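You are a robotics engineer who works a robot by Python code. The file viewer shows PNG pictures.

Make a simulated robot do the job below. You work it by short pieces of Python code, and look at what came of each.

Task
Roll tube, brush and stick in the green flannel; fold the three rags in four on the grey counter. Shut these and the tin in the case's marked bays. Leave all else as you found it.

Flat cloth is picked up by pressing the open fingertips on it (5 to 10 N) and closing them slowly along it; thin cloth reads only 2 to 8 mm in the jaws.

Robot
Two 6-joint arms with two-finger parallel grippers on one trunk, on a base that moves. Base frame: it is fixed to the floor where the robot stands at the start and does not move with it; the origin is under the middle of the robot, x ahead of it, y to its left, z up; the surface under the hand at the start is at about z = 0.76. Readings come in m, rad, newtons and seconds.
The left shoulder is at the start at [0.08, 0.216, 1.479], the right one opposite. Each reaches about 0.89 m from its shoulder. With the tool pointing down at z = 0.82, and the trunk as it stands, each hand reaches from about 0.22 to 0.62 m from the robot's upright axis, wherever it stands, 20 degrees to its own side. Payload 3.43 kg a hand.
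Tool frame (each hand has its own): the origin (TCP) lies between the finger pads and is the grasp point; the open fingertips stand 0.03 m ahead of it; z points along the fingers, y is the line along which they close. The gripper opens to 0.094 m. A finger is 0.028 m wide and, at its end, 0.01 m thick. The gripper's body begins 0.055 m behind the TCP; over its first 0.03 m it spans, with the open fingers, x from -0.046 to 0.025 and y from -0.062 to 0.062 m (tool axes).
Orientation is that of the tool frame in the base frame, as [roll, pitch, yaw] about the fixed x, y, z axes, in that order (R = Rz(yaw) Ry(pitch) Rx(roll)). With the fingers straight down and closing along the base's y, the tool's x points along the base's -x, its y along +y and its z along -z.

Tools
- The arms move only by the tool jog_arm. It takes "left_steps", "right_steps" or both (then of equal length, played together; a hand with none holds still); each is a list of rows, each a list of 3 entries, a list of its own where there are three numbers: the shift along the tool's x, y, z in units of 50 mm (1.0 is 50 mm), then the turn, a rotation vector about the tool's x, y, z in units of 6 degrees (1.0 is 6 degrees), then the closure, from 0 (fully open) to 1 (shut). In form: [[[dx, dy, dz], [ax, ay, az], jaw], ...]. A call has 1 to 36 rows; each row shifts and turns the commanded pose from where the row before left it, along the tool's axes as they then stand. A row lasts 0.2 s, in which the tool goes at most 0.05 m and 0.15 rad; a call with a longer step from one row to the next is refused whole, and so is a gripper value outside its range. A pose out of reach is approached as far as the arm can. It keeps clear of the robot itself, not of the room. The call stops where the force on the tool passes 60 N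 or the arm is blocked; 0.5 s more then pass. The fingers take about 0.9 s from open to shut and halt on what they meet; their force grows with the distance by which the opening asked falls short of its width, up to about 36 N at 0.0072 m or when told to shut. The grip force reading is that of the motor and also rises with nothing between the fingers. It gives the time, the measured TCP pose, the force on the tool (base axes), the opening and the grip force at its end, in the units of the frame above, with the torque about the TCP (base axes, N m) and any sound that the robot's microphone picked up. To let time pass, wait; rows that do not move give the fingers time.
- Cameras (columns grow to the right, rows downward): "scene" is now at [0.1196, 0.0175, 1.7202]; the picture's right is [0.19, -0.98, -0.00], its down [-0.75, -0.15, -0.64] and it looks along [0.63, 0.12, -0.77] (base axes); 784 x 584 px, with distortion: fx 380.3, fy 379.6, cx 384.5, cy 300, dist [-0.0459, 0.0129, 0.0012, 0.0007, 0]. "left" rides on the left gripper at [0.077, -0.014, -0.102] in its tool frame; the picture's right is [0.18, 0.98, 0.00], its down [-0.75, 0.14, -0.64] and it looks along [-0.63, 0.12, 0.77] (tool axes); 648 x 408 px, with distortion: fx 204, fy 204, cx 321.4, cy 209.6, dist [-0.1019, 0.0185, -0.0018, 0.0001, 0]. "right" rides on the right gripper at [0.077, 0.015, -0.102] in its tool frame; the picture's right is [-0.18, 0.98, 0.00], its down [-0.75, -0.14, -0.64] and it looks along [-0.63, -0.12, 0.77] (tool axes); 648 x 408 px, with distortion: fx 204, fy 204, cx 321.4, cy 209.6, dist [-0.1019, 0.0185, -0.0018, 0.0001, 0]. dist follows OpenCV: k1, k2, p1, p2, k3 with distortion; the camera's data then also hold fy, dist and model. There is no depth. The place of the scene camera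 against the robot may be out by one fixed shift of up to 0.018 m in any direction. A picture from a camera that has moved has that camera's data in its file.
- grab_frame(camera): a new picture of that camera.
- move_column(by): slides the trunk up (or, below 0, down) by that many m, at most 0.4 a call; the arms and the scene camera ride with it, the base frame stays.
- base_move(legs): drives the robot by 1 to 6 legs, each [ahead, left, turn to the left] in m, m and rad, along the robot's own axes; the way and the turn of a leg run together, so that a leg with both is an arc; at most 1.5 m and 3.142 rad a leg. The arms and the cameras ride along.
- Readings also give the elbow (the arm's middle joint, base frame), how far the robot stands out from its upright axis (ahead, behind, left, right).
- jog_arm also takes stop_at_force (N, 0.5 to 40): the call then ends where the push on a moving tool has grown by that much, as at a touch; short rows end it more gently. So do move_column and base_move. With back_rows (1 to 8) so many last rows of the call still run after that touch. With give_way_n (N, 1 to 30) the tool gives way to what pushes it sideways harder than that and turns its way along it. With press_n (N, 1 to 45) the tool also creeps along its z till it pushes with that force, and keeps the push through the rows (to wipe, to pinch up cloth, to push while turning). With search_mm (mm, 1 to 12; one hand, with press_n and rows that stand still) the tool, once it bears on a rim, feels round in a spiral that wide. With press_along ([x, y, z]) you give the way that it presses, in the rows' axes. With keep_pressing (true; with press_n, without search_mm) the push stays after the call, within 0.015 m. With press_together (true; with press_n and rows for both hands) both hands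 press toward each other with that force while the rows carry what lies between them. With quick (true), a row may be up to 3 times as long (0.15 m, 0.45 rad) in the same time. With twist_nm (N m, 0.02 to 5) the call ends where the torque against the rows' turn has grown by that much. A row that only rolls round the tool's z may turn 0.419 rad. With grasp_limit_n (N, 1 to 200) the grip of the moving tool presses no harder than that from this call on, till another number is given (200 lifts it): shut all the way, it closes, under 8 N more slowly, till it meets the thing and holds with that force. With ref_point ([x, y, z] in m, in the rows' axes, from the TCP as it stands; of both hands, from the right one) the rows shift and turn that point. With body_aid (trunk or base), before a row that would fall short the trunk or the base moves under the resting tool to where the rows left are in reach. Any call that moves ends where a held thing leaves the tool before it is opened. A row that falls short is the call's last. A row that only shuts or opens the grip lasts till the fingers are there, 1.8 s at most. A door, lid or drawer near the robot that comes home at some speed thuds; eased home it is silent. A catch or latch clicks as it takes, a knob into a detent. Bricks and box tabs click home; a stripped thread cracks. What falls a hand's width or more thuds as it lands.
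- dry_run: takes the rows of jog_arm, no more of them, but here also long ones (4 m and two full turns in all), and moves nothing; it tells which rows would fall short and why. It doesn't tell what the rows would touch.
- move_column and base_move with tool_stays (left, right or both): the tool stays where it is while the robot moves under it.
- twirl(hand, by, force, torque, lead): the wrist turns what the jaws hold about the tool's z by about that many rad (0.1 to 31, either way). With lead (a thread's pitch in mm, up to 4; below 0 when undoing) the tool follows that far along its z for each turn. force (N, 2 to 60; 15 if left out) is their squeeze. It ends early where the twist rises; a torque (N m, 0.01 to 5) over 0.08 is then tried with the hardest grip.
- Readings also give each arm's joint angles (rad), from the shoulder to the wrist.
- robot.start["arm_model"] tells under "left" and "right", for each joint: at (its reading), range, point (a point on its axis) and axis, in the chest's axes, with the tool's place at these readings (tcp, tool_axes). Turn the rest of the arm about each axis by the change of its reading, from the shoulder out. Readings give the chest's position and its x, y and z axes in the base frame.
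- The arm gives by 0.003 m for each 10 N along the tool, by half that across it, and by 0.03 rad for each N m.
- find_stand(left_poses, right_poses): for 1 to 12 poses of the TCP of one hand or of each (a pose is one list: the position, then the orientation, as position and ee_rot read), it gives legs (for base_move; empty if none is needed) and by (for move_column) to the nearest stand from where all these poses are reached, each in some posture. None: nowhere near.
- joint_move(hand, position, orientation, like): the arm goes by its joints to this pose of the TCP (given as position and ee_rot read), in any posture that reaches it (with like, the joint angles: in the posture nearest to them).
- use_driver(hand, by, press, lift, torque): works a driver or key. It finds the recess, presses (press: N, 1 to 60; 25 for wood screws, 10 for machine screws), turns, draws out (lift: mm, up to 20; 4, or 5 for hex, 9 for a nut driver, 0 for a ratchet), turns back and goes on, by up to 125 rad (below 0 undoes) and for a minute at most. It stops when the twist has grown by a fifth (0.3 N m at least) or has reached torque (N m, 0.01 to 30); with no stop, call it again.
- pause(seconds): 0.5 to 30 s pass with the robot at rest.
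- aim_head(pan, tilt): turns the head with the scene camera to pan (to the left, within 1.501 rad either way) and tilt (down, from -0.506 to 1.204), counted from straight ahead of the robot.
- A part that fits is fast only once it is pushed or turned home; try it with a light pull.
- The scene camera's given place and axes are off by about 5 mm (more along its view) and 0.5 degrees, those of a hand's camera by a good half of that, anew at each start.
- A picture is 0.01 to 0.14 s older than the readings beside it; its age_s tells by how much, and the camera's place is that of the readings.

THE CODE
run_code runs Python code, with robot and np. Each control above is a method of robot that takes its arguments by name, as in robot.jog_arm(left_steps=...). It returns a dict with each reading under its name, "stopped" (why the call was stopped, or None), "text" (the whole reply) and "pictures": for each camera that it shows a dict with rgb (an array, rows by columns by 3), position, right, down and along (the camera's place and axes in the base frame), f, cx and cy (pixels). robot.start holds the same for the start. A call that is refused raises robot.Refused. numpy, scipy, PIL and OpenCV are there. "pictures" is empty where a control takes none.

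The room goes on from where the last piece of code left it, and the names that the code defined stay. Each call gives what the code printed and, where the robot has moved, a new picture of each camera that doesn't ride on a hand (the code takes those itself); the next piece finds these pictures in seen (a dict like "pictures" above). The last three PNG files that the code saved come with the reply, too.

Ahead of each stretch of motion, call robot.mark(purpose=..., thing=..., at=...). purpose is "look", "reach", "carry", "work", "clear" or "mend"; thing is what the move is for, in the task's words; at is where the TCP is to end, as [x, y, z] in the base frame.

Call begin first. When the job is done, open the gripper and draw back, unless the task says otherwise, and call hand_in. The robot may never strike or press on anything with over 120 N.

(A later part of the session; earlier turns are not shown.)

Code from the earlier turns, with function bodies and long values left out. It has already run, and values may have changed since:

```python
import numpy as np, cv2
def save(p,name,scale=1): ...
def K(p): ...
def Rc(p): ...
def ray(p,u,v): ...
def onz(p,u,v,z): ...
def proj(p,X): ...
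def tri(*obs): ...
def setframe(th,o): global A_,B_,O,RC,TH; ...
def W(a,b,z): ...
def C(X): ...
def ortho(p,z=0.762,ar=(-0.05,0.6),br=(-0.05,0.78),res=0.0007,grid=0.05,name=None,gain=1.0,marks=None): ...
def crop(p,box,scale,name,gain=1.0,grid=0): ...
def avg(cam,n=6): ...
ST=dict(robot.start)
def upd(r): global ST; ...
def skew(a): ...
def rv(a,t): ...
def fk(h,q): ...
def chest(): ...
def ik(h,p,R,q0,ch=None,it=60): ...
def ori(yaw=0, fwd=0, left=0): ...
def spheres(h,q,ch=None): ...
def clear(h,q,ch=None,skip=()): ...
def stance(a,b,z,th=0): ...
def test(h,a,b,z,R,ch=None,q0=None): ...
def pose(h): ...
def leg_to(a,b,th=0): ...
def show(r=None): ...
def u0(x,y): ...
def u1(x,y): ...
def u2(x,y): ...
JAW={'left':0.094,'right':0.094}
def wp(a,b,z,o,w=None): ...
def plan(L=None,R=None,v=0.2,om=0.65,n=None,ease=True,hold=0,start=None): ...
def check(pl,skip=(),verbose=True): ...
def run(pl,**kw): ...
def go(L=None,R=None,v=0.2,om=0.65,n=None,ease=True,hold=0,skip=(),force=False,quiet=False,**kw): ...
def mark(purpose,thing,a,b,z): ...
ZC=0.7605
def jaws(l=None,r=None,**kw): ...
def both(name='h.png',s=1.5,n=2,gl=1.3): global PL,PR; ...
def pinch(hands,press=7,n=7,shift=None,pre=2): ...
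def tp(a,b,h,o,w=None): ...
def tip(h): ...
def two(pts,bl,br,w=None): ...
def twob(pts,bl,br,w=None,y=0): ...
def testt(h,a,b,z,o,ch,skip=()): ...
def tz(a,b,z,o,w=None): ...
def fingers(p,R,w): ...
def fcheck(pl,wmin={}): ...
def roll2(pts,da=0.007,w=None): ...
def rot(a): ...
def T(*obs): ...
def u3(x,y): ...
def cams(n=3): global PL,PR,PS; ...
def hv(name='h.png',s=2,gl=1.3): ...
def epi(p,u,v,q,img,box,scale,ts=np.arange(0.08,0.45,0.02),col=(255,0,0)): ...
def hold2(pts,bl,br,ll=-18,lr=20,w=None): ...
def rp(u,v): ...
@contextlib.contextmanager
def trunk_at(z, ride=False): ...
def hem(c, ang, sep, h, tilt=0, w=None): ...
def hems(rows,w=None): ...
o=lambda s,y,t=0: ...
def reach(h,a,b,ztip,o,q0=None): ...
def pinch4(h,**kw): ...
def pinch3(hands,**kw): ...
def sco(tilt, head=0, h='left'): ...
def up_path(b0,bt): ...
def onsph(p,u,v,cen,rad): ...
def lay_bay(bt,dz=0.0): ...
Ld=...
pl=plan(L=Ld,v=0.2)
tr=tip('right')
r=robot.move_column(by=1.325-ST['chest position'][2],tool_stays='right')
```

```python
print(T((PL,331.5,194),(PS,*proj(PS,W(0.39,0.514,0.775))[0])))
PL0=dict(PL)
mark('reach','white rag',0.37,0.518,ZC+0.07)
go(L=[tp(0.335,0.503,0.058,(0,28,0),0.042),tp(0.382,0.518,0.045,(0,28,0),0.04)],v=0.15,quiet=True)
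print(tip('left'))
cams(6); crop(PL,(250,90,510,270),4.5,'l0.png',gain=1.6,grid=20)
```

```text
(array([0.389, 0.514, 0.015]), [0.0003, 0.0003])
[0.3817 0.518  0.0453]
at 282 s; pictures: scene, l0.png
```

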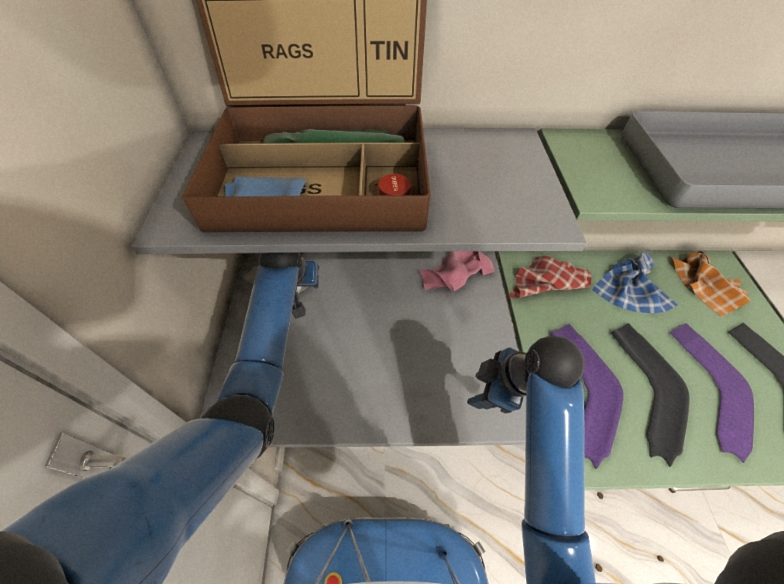

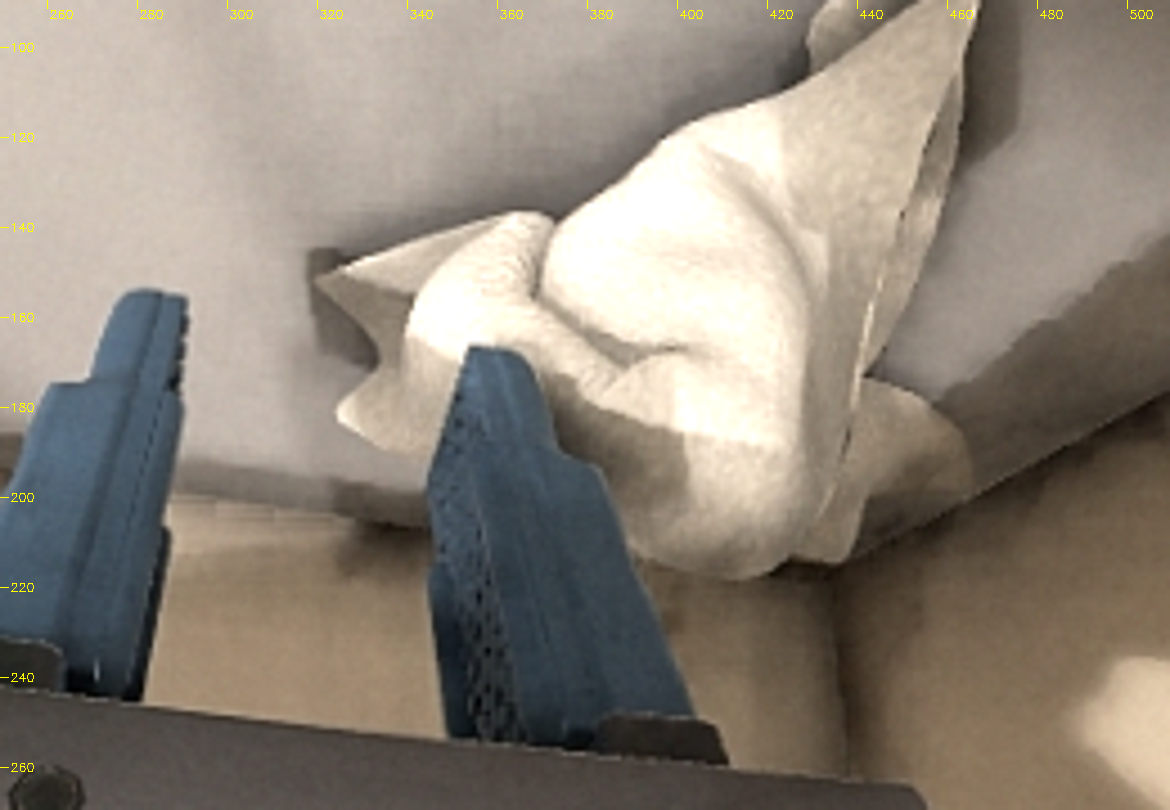

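```python
print('corner',T((PL0,331.5,194),(PL,319.5,152)))
print('tip2',T((PL0,333,208.5),(PL,324,181)))
print('notch',T((PL0,338.5,200),(PL,333.5,170)))
crop(PL,(305,120,395,200),12,'l0.png',gain=1.15,grid=10)
crop(PL0,(320,175,360,225),18,'l1.png',gain=1.15,grid=10)
print(proj(PR,W(0.4,0.52,ZC)))
crop(PR,(330,230,450,330),8,'r.png',gain=1.3,grid=20)
```

```text
corner (array([0.396, 0.515, 0.012]), [0.0002, 0.0002])
tip2 (array([0.435, 0.527, 0.017]), [0.0001, 0.0001])
notch (array([ 0.442,  0.537, -0.003]), [0.0003, 0.0003])
[[302.35159431 261.01995864]]
at 282 s; pictures: l0.png, l1.png, r.png
```

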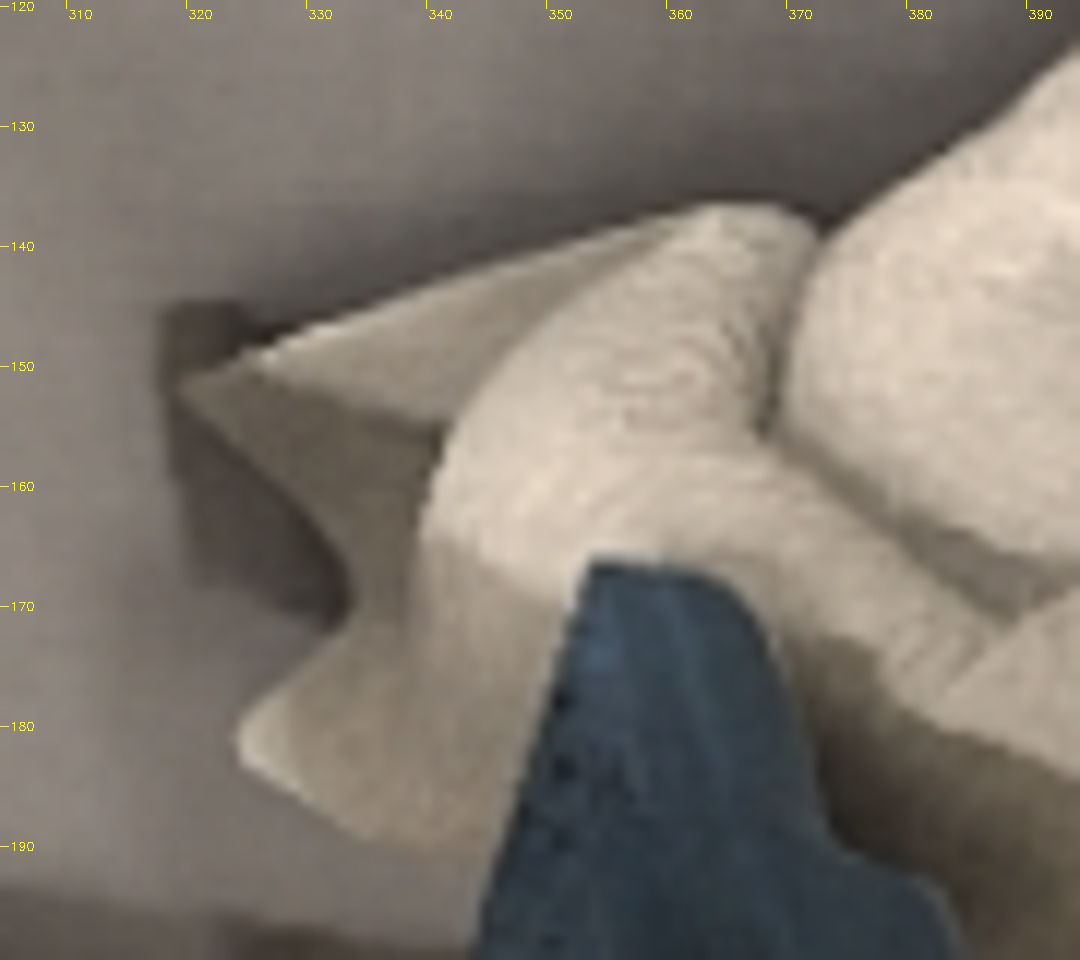

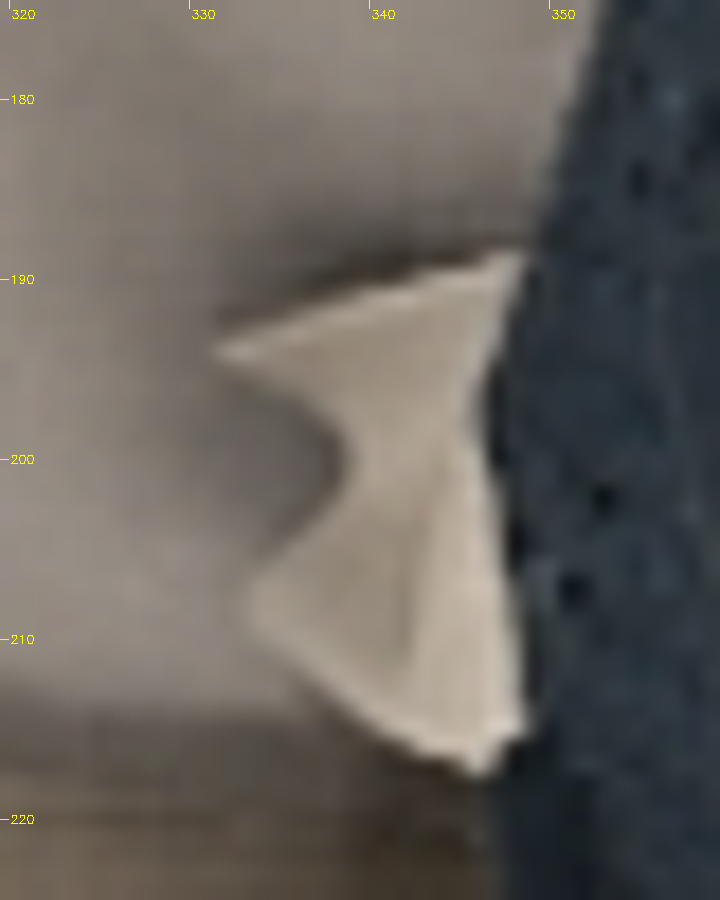

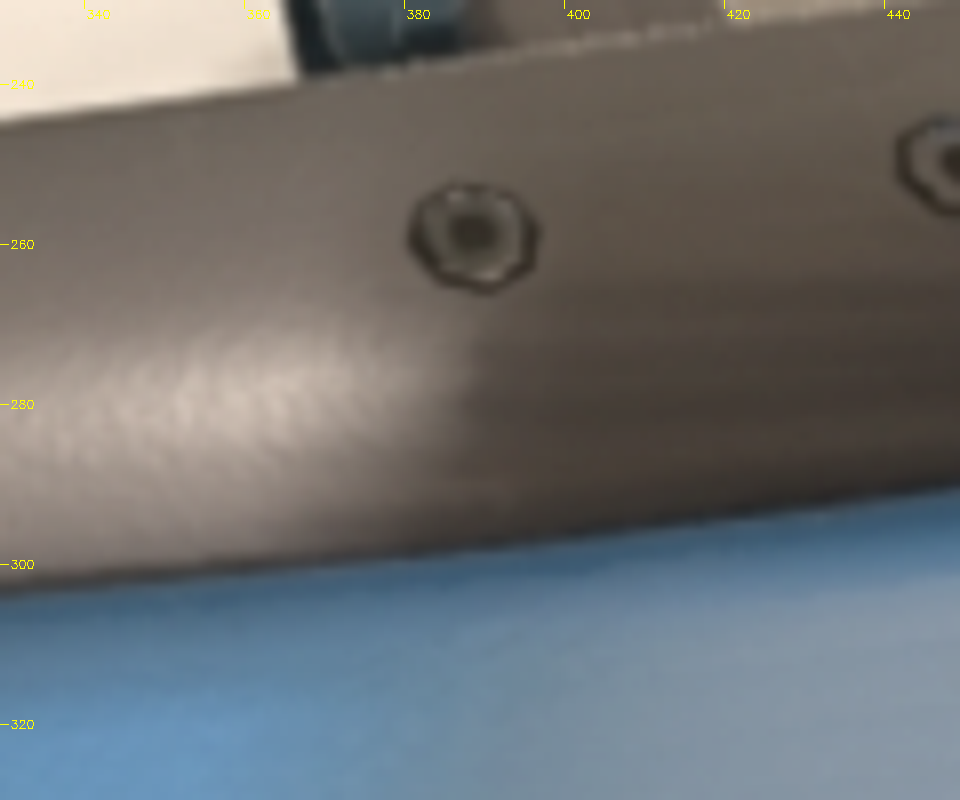

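```python
mark('reach','white rag',0.388,0.538,ZC+0.034)
go(L=[tp(0.394,0.509,0.028,(0,23,0),0.033),tp(0.398,0.512,0.016,(0,21,0),0.032),tp(0.399,0.525,0.009,(0,20,0),0.032),tp(0.399,0.525,0.0058,(0,20,0),0.032)],v=0.05,skip=('counter',),quiet=True)
cams(3); crop(PL,(270,110,400,230),8,'l0.png',gain=1.3,grid=20)
go(L=[tp(0.399,0.534,0.0058,(0,20,0),0.014)],n=4,ease=False,skip=('counter',),quiet=True)
jaws(l=0.0); show()
cams(3); crop(PL,(270,110,400,230),8,'l1.png',gain=1.3,grid=20)
```

```text
t=286.0 stopped=None
 left C=[0.3893 0.534  0.7949] w=0.0000 gf=27.9 F=[-0.2 -1.2  3.9]
 right C=[0.0738 0.1329 0.8791] w=0.0449 gf=0.0 F=[-1.8 -1.4 -1.2]
 chest [-0.328  0.316  1.325]
 left joints allow a turn about the tool's z of: [2.967, -2.967]
at 286 s; pictures: scene, l0.png, l1.png
```

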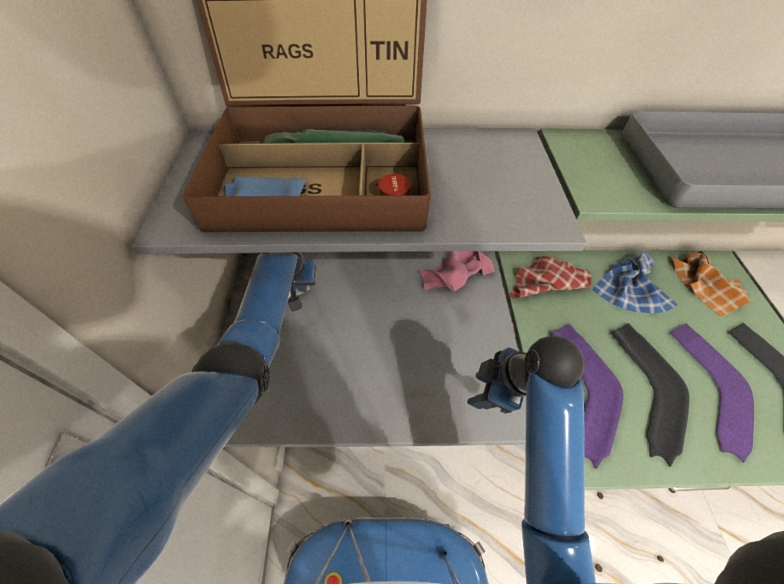

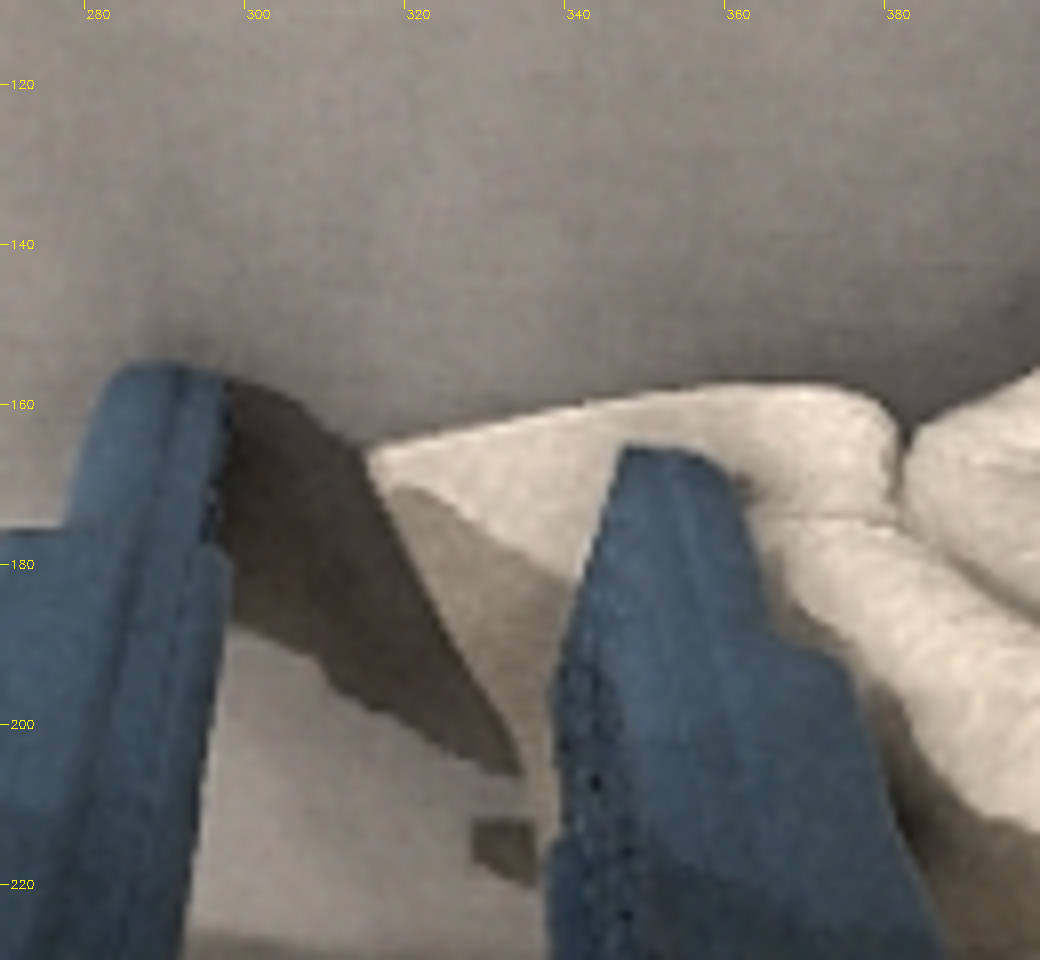

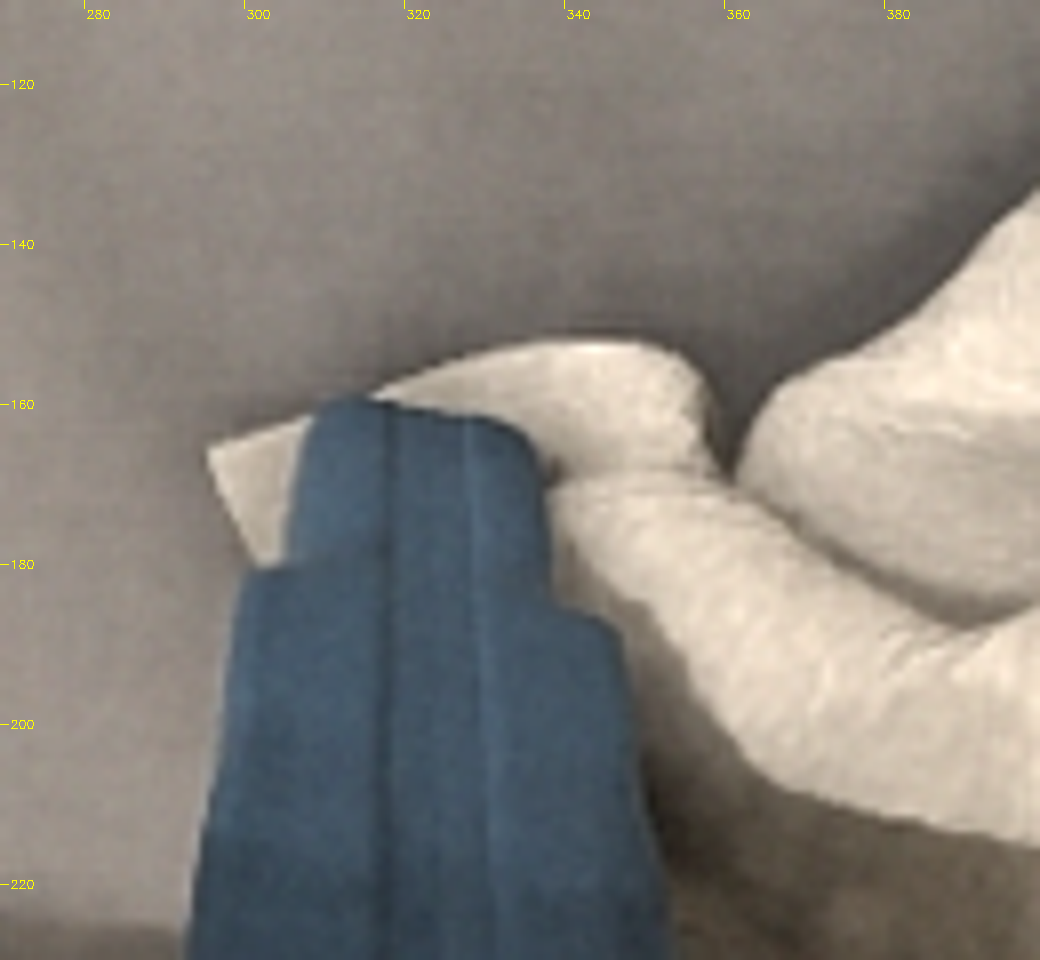

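```python
mark('mend','white rag',0.10,0.40,ZC+0.034)
o20=(0,20,0)
go(L=[tp(0.405,0.535,0.009,o20),tp(0.411,0.537,0.0062,o20)],n=3,skip=('counter',),quiet=True)
Rl=pose('left')[1]; down=(Rl.T@np.array([0,0,-1.0])).tolist()
hh=tip('left')[2]
pl=plan(L=[tp(0.40,0.51,hh,o20),tp(0.34,0.462,hh,o20),tp(0.22,0.42,hh,o20),tp(0.115,0.40,hh,o20)],v=0.12)
print(check(pl,skip=('counter',)))
z3=[0,0,0]
rows=[[z3,z3,1.0]]*2+pl['left']['rows']
r=robot.jog_arm(left_steps=rows,press_n=5,press_along=down); upd(r); show(r)
print(tip('left'))
cams(4); crop(PL,(200,100,560,280),3.3,'l1.png',gain=1.3,grid=20)
ortho(PS,z=0.77,ar=(0.0,0.52),br=(0.28,0.74),res=0.0005,name='o_s.png',gain=1.6,grid=0.05)
```

```text
left rows 16 ikerr 0.0000@3 clear (0.026, 'fore-shelf', 0) dq 0.13 qend [-0.44 -0.12  1.89 -0.15 -1.45  0.43]
arm-arm (0.171, 'body', 'body', 16)
True
t=291.1 stopped=None
 left C=[0.1056 0.3994 0.7948] w=0.0000 gf=28.0 F=[2.8 1.5 7.4]
 right C=[0.0738 0.1329 0.8791] w=0.0449 gf=0.1 F=[-1.8 -1.1 -1.2]
 chest [-0.328  0.316  1.325]
 left joints allow a turn about the tool's z of: [3.316, -2.443]
[0.1162 0.3994 0.0062]
at 291 s; pictures: scene, l1.png, o_s.png
```

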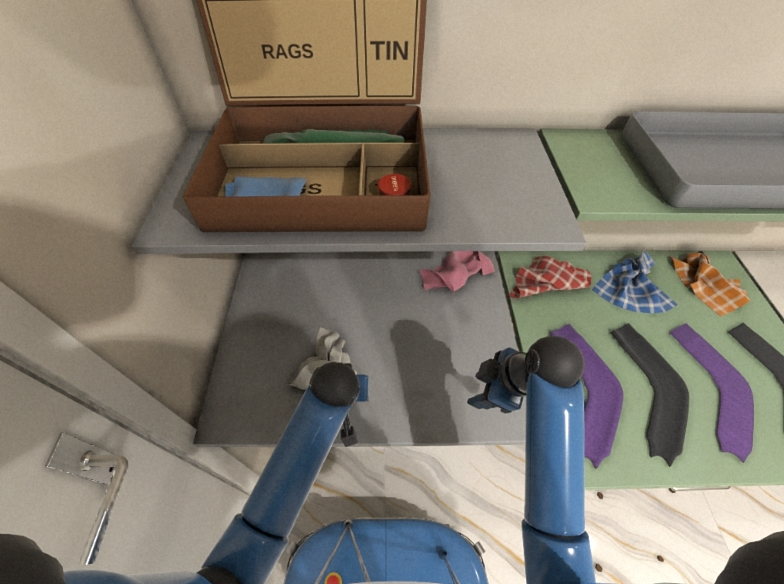

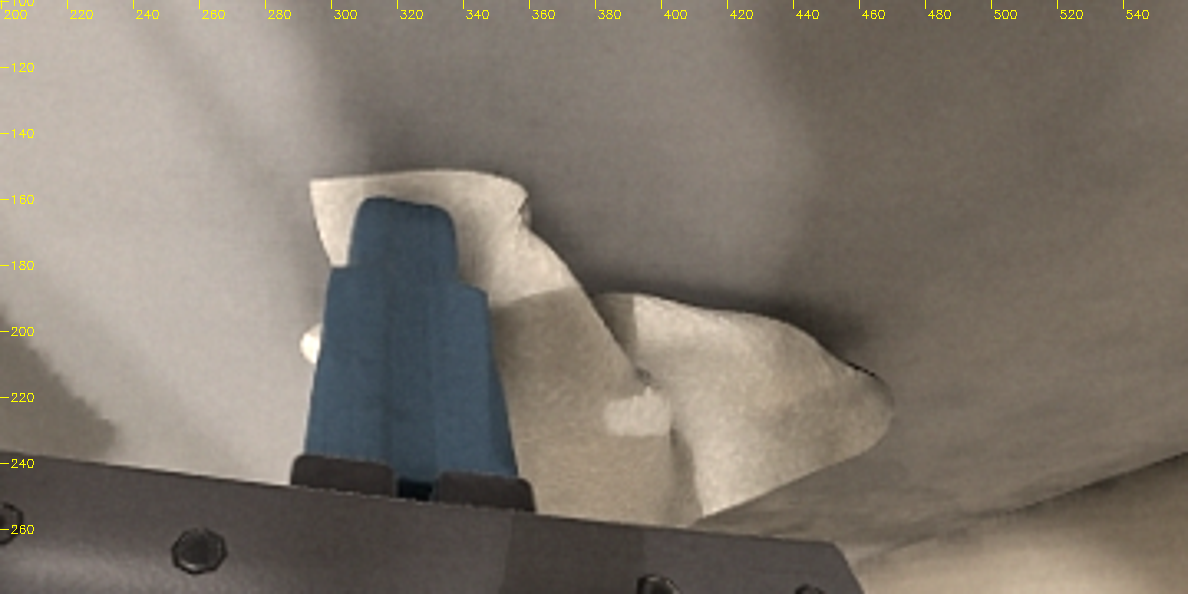

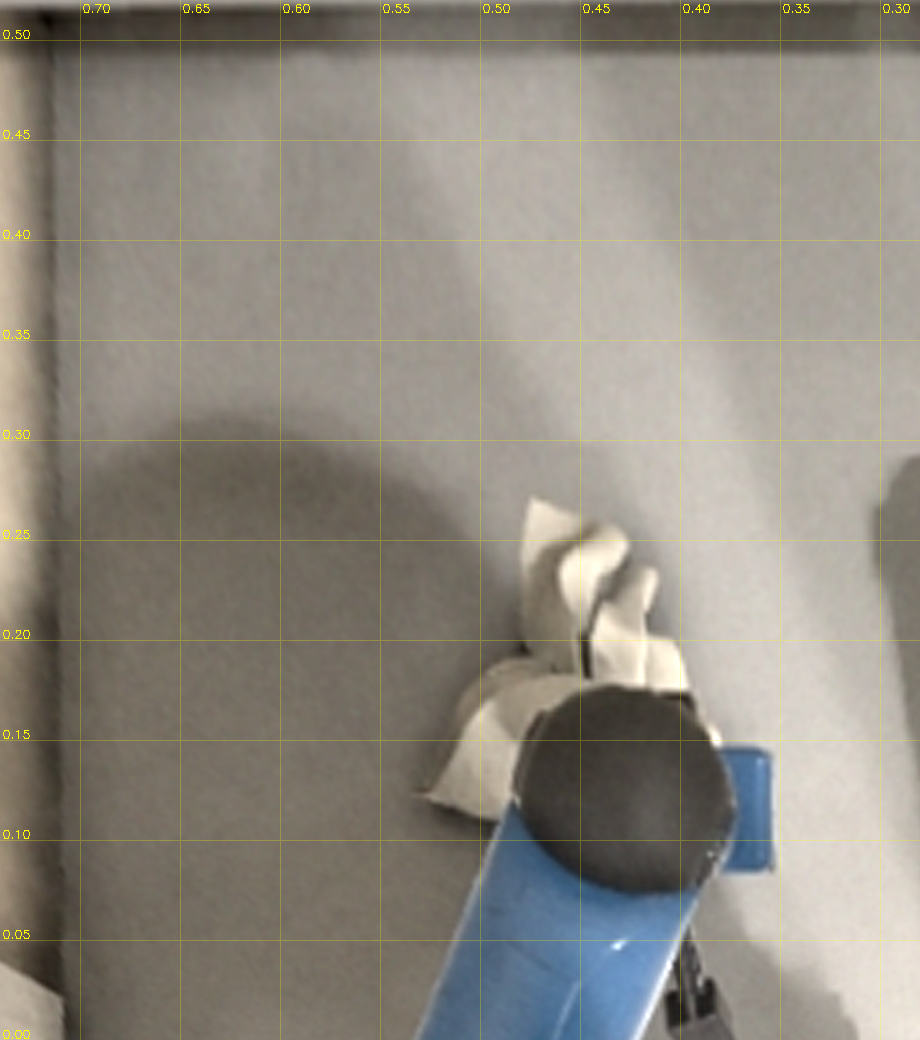

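```python
mark('reach','white rag',0.108,0.40,ZC+0.065)
go(L=[tp(0.114,0.398,0.022,(0,15,0),0.02),tp(0.104,0.396,0.038,(0,0,0),0.046)],v=0.08,skip=('counter',),quiet=True,hold=1)
cams(5); crop(PL,(230,100,500,270),4.4,'l1.png',gain=1.3,grid=20)
ortho(PL,z=0.764,ar=(0.05,0.22),br=(0.33,0.52),res=0.0002,name='o_l.png',gain=1.3,grid=0.02)
crop(PR,(300,120,480,260),6,'r.png',gain=1.1,grid=20)
```

```text
at 293 s; pictures: scene, l1.png, o_l.png, r.png
```

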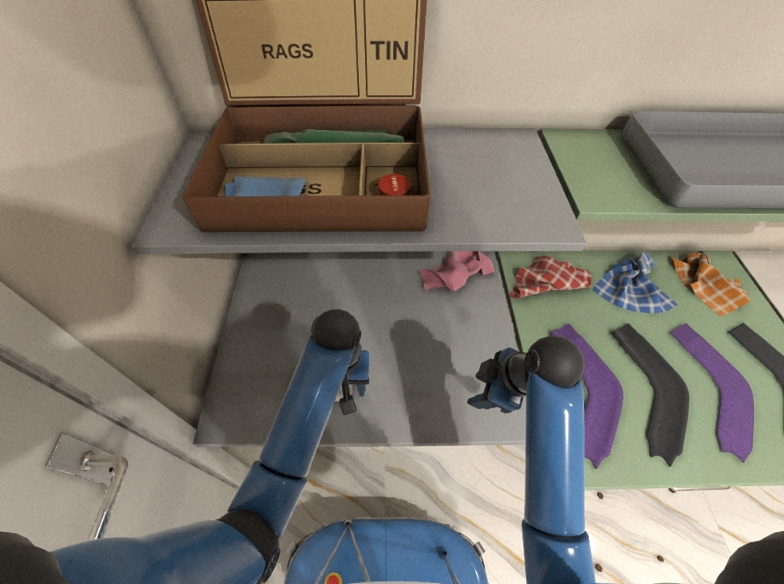

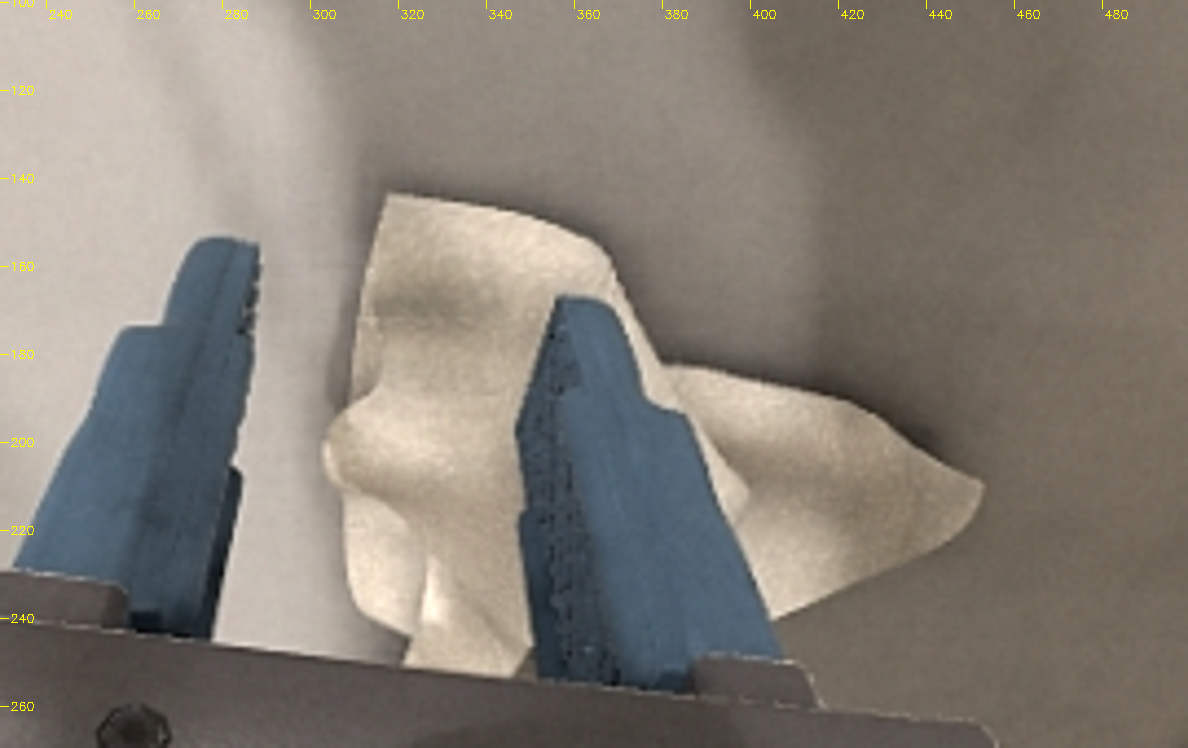

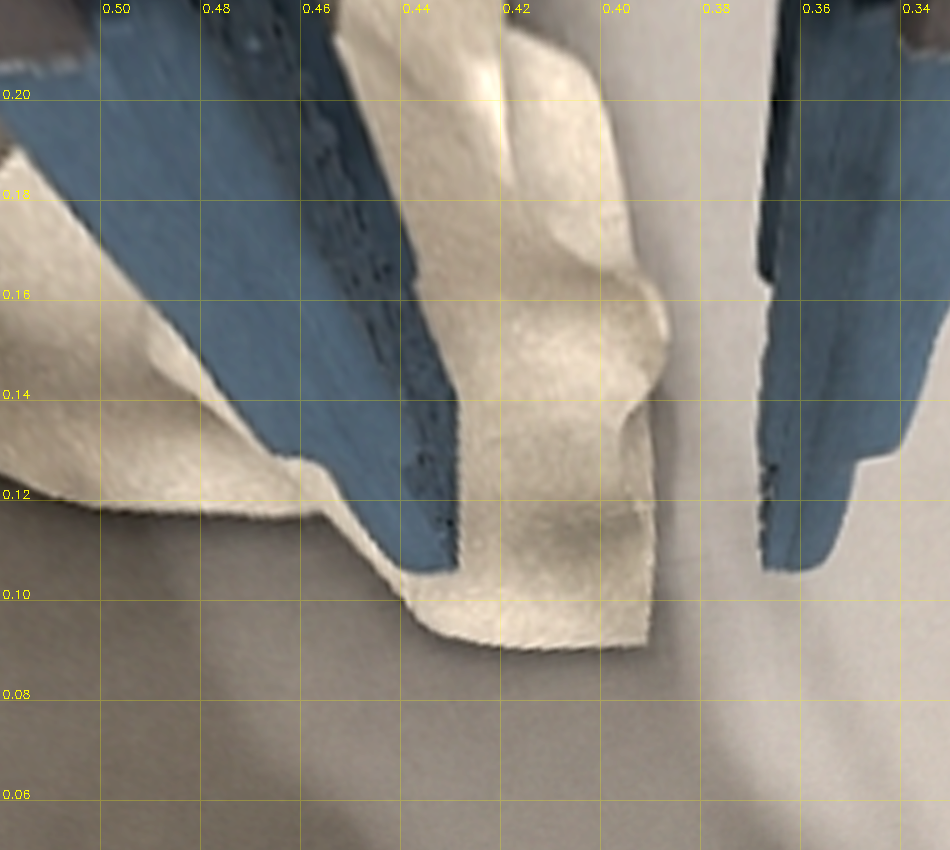

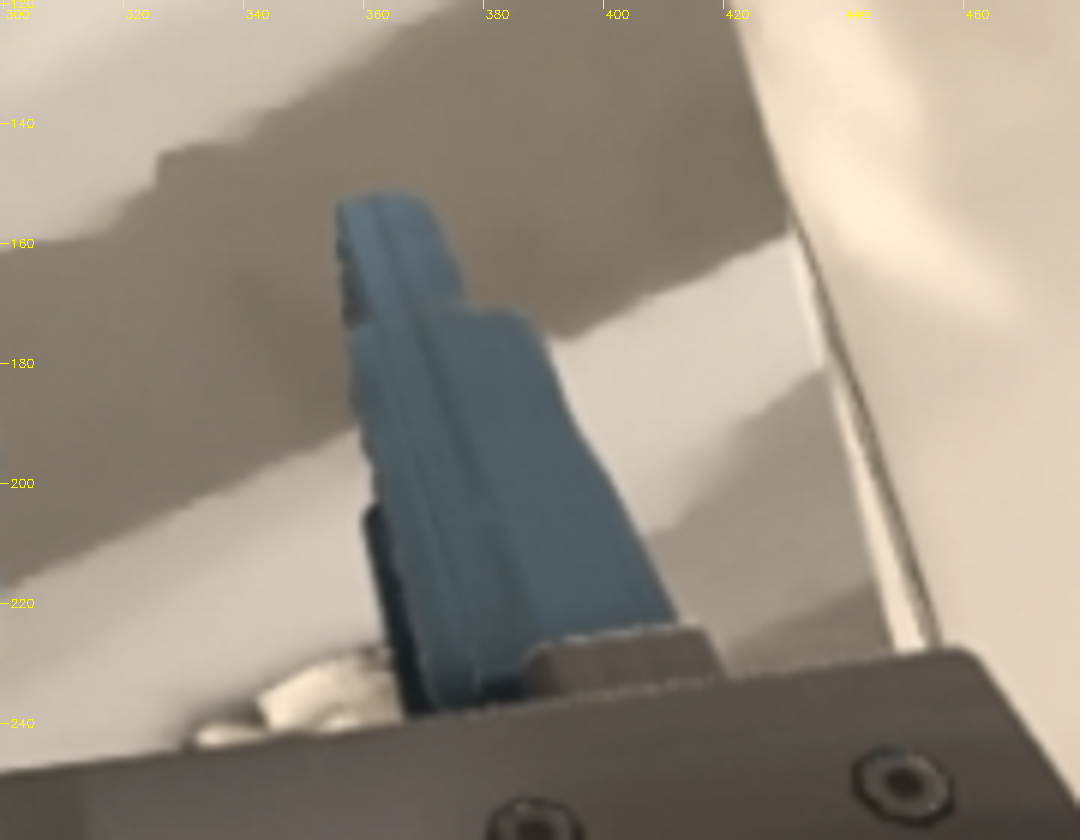

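```python
mark('reach','white rag',0.104,0.428,ZC+0.031)
go(L=[tp(0.104,0.406,0.016,(0,0,1),0.044),tp(0.104,0.4078,0.0025,(0,0,1),0.044)],v=0.06,skip=('counter',),quiet=True)
cams(2); crop(PL,(260,110,420,240),6,'l0.png',gain=1.3,grid=20)
r=pinch4('left',press=7,n=5,wend=0.016,dy=0.5)
cams(3); crop(PL,(260,110,420,240),6,'l1.png',gain=1.3,grid=20)
```

```text
t=295.9 stopped=None
 left C=[0.1044 0.4276 0.7923] w=0.0034 gf=8.6 F=[ 0.8 -1.9  6.3]
 right C=[0.0736 0.1326 0.8791] w=0.0449 gf=0.1 F=[-1.8 -1.1 -1.2]
 chest [-0.328  0.316  1.325]
 left joints allow a turn about the tool's z of: [3.142, -2.618]
at 296 s; pictures: scene, l0.png, l1.png
```

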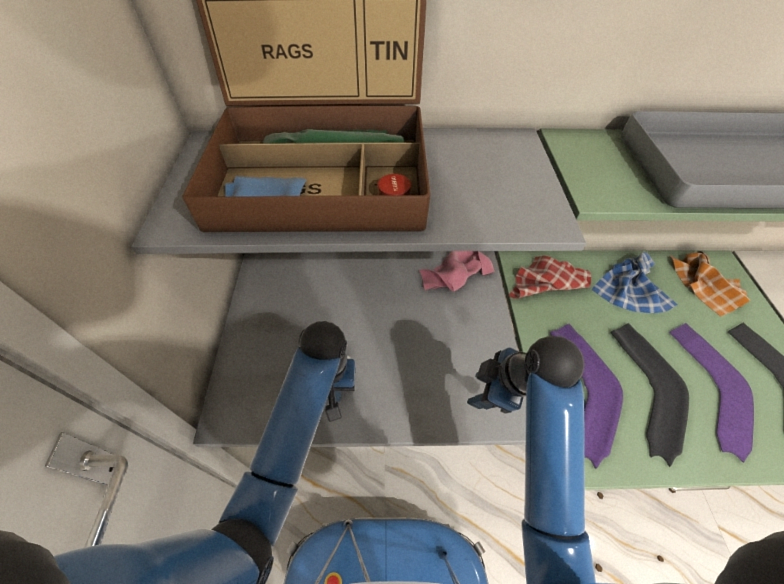

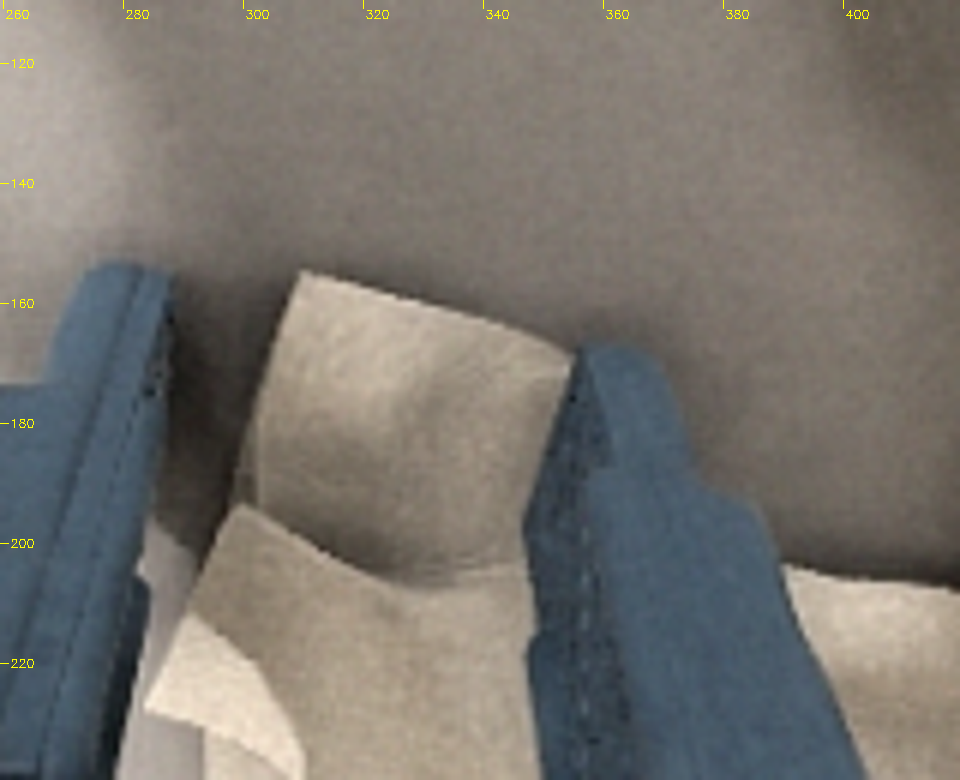

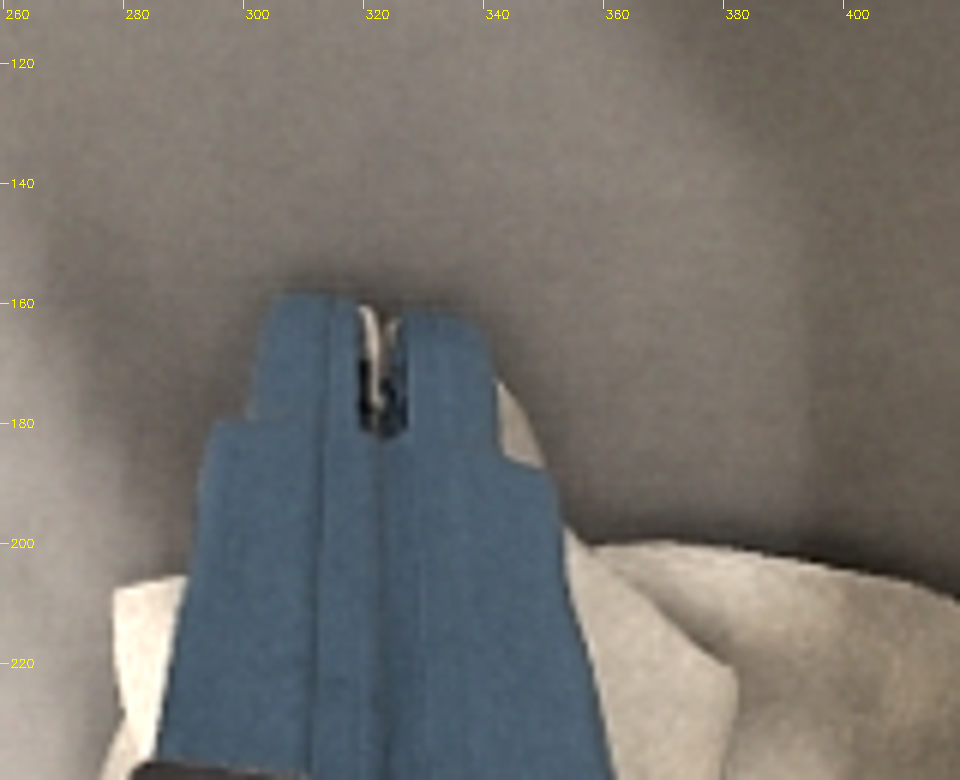

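```python
assert JAW['left']==0.0
mark('work','white rag',0.08,0.42,ZC+0.33)
r=robot.move_column(by=1.503-ST['chest position'][2],tool_stays='right'); upd(r); show(r)
if ST['left_gripper_width']>0.0008:
    go(L=[tp(0.095,0.425,0.25,(-45,10,0)),tp(0.09,0.42,0.315,(-90,20,0))],v=0.14,hold=3)
print(tip('left'),tip('right'))
cams(4); hv()
```

```text
t=299.0 stopped=None
 left C=[0.1044 0.428  0.9682] w=0.0034 gf=8.4 F=[1.1 0.1 0.3]
 right C=[0.0745 0.133  0.8785] w=0.0449 gf=0.1 F=[-2.8 -0.1 -1.2]
 chest [-0.327  0.316  1.504]
left rows 17 ikerr 0.0001@14 clear (0.047, 'body-shelf', 3) dq 0.12 qend [-0.41 -0.09  2.29 -0.14 -1.87 -1.23]
arm-arm (0.21, 'body', 'body', 1)
t=302.7 stopped=None
 left C=[0.0802 0.4211 1.1036] w=0.0033 gf=7.7 F=[-1.2  1.6 -1. ]
 right C=[0.0736 0.1331 0.8792] w=0.0449 gf=0.1 F=[-1.6 -0.5 -4.3]
 chest [-0.327  0.316  1.503]
 left joints allow a turn about the tool's z of: [1.745, -4.189]
[0.0904 0.4209 0.3149] [0.0798 0.1402 0.0902]
at 303 s; pictures: scene, h.png
```

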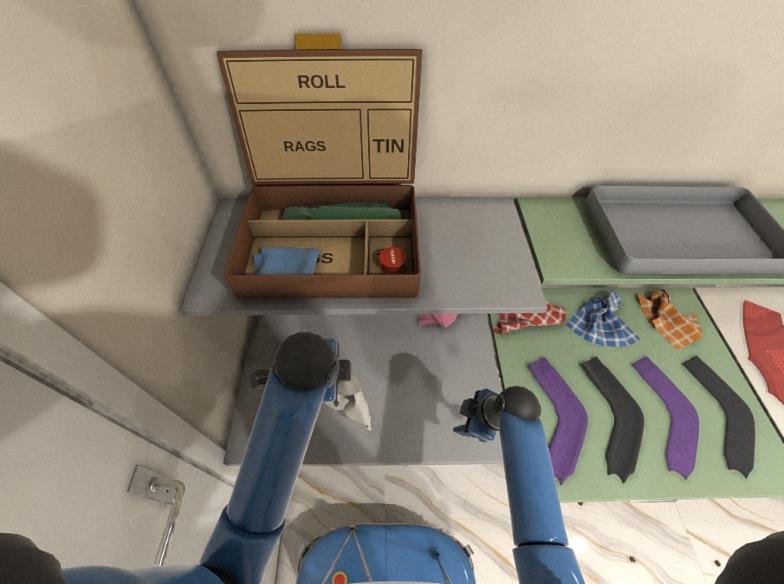

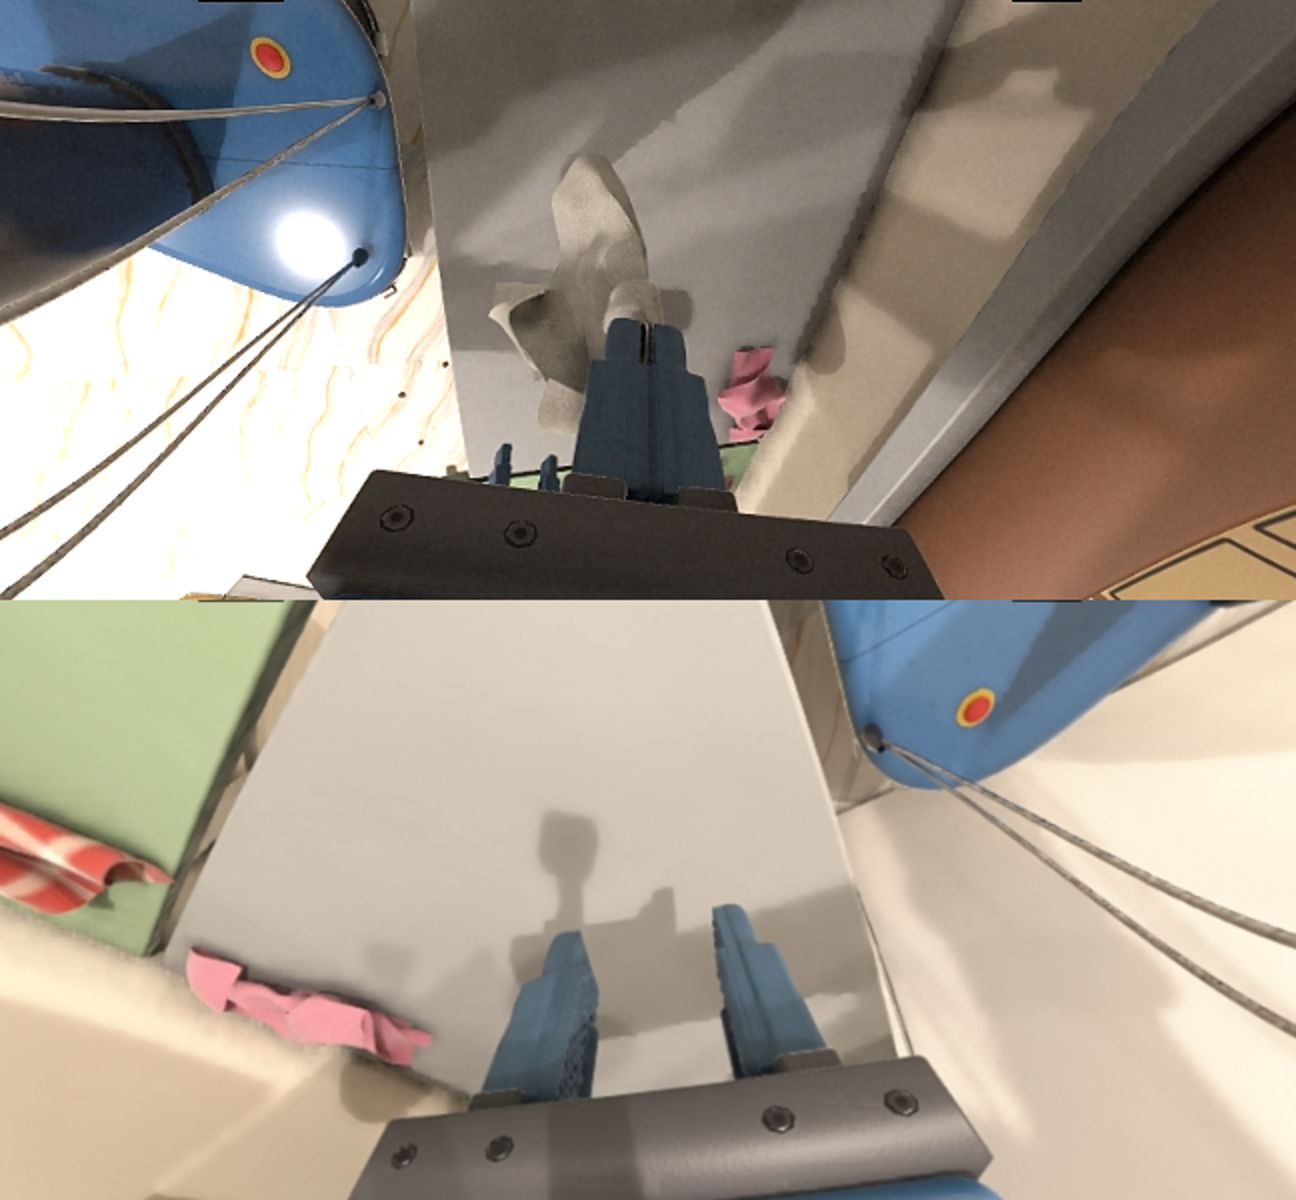

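```python
mark('reach','white rag',0.07,0.22,ZC+0.15)
go(R=[tp(0.075,0.245,0.135,(90,10,62),0.05)],v=0.16,hold=1)
print(tip('right'))
cams(6)
crop(PR,(230,130,450,380),4,'r.png',gain=1.0,grid=20)
crop(PS,(310,350,400,450),10,'s.png',gain=1.3,grid=10)
crop(PL,(230,65,360,235),6,'l.png',gain=1.4,grid=20)
```

```text
right rows 9 ikerr 0.0000@2 clear (0.103, 'cam-counter', 8) dq 0.14 qend [ 0.21 -0.11  1.36  1.11 -1.44 -1.95]
arm-arm (0.251, 'body', 'fore', 0)
t=304.8 stopped=None
 left C=[0.0801 0.4211 1.1036] w=0.0033 gf=7.4 F=[-1.3  1.6 -1. ]
 right C=[0.0701 0.2188 0.909 ] w=0.0509 gf=0.1 F=[-2.2 -0.1 -1.9]
 chest [-0.328  0.317  1.503]
 right joints allow a turn about the tool's z of: [4.887, -1.047]
[0.0753 0.2449 0.1348]
at 305 s; pictures: scene, r.png, s.png, l.png
```

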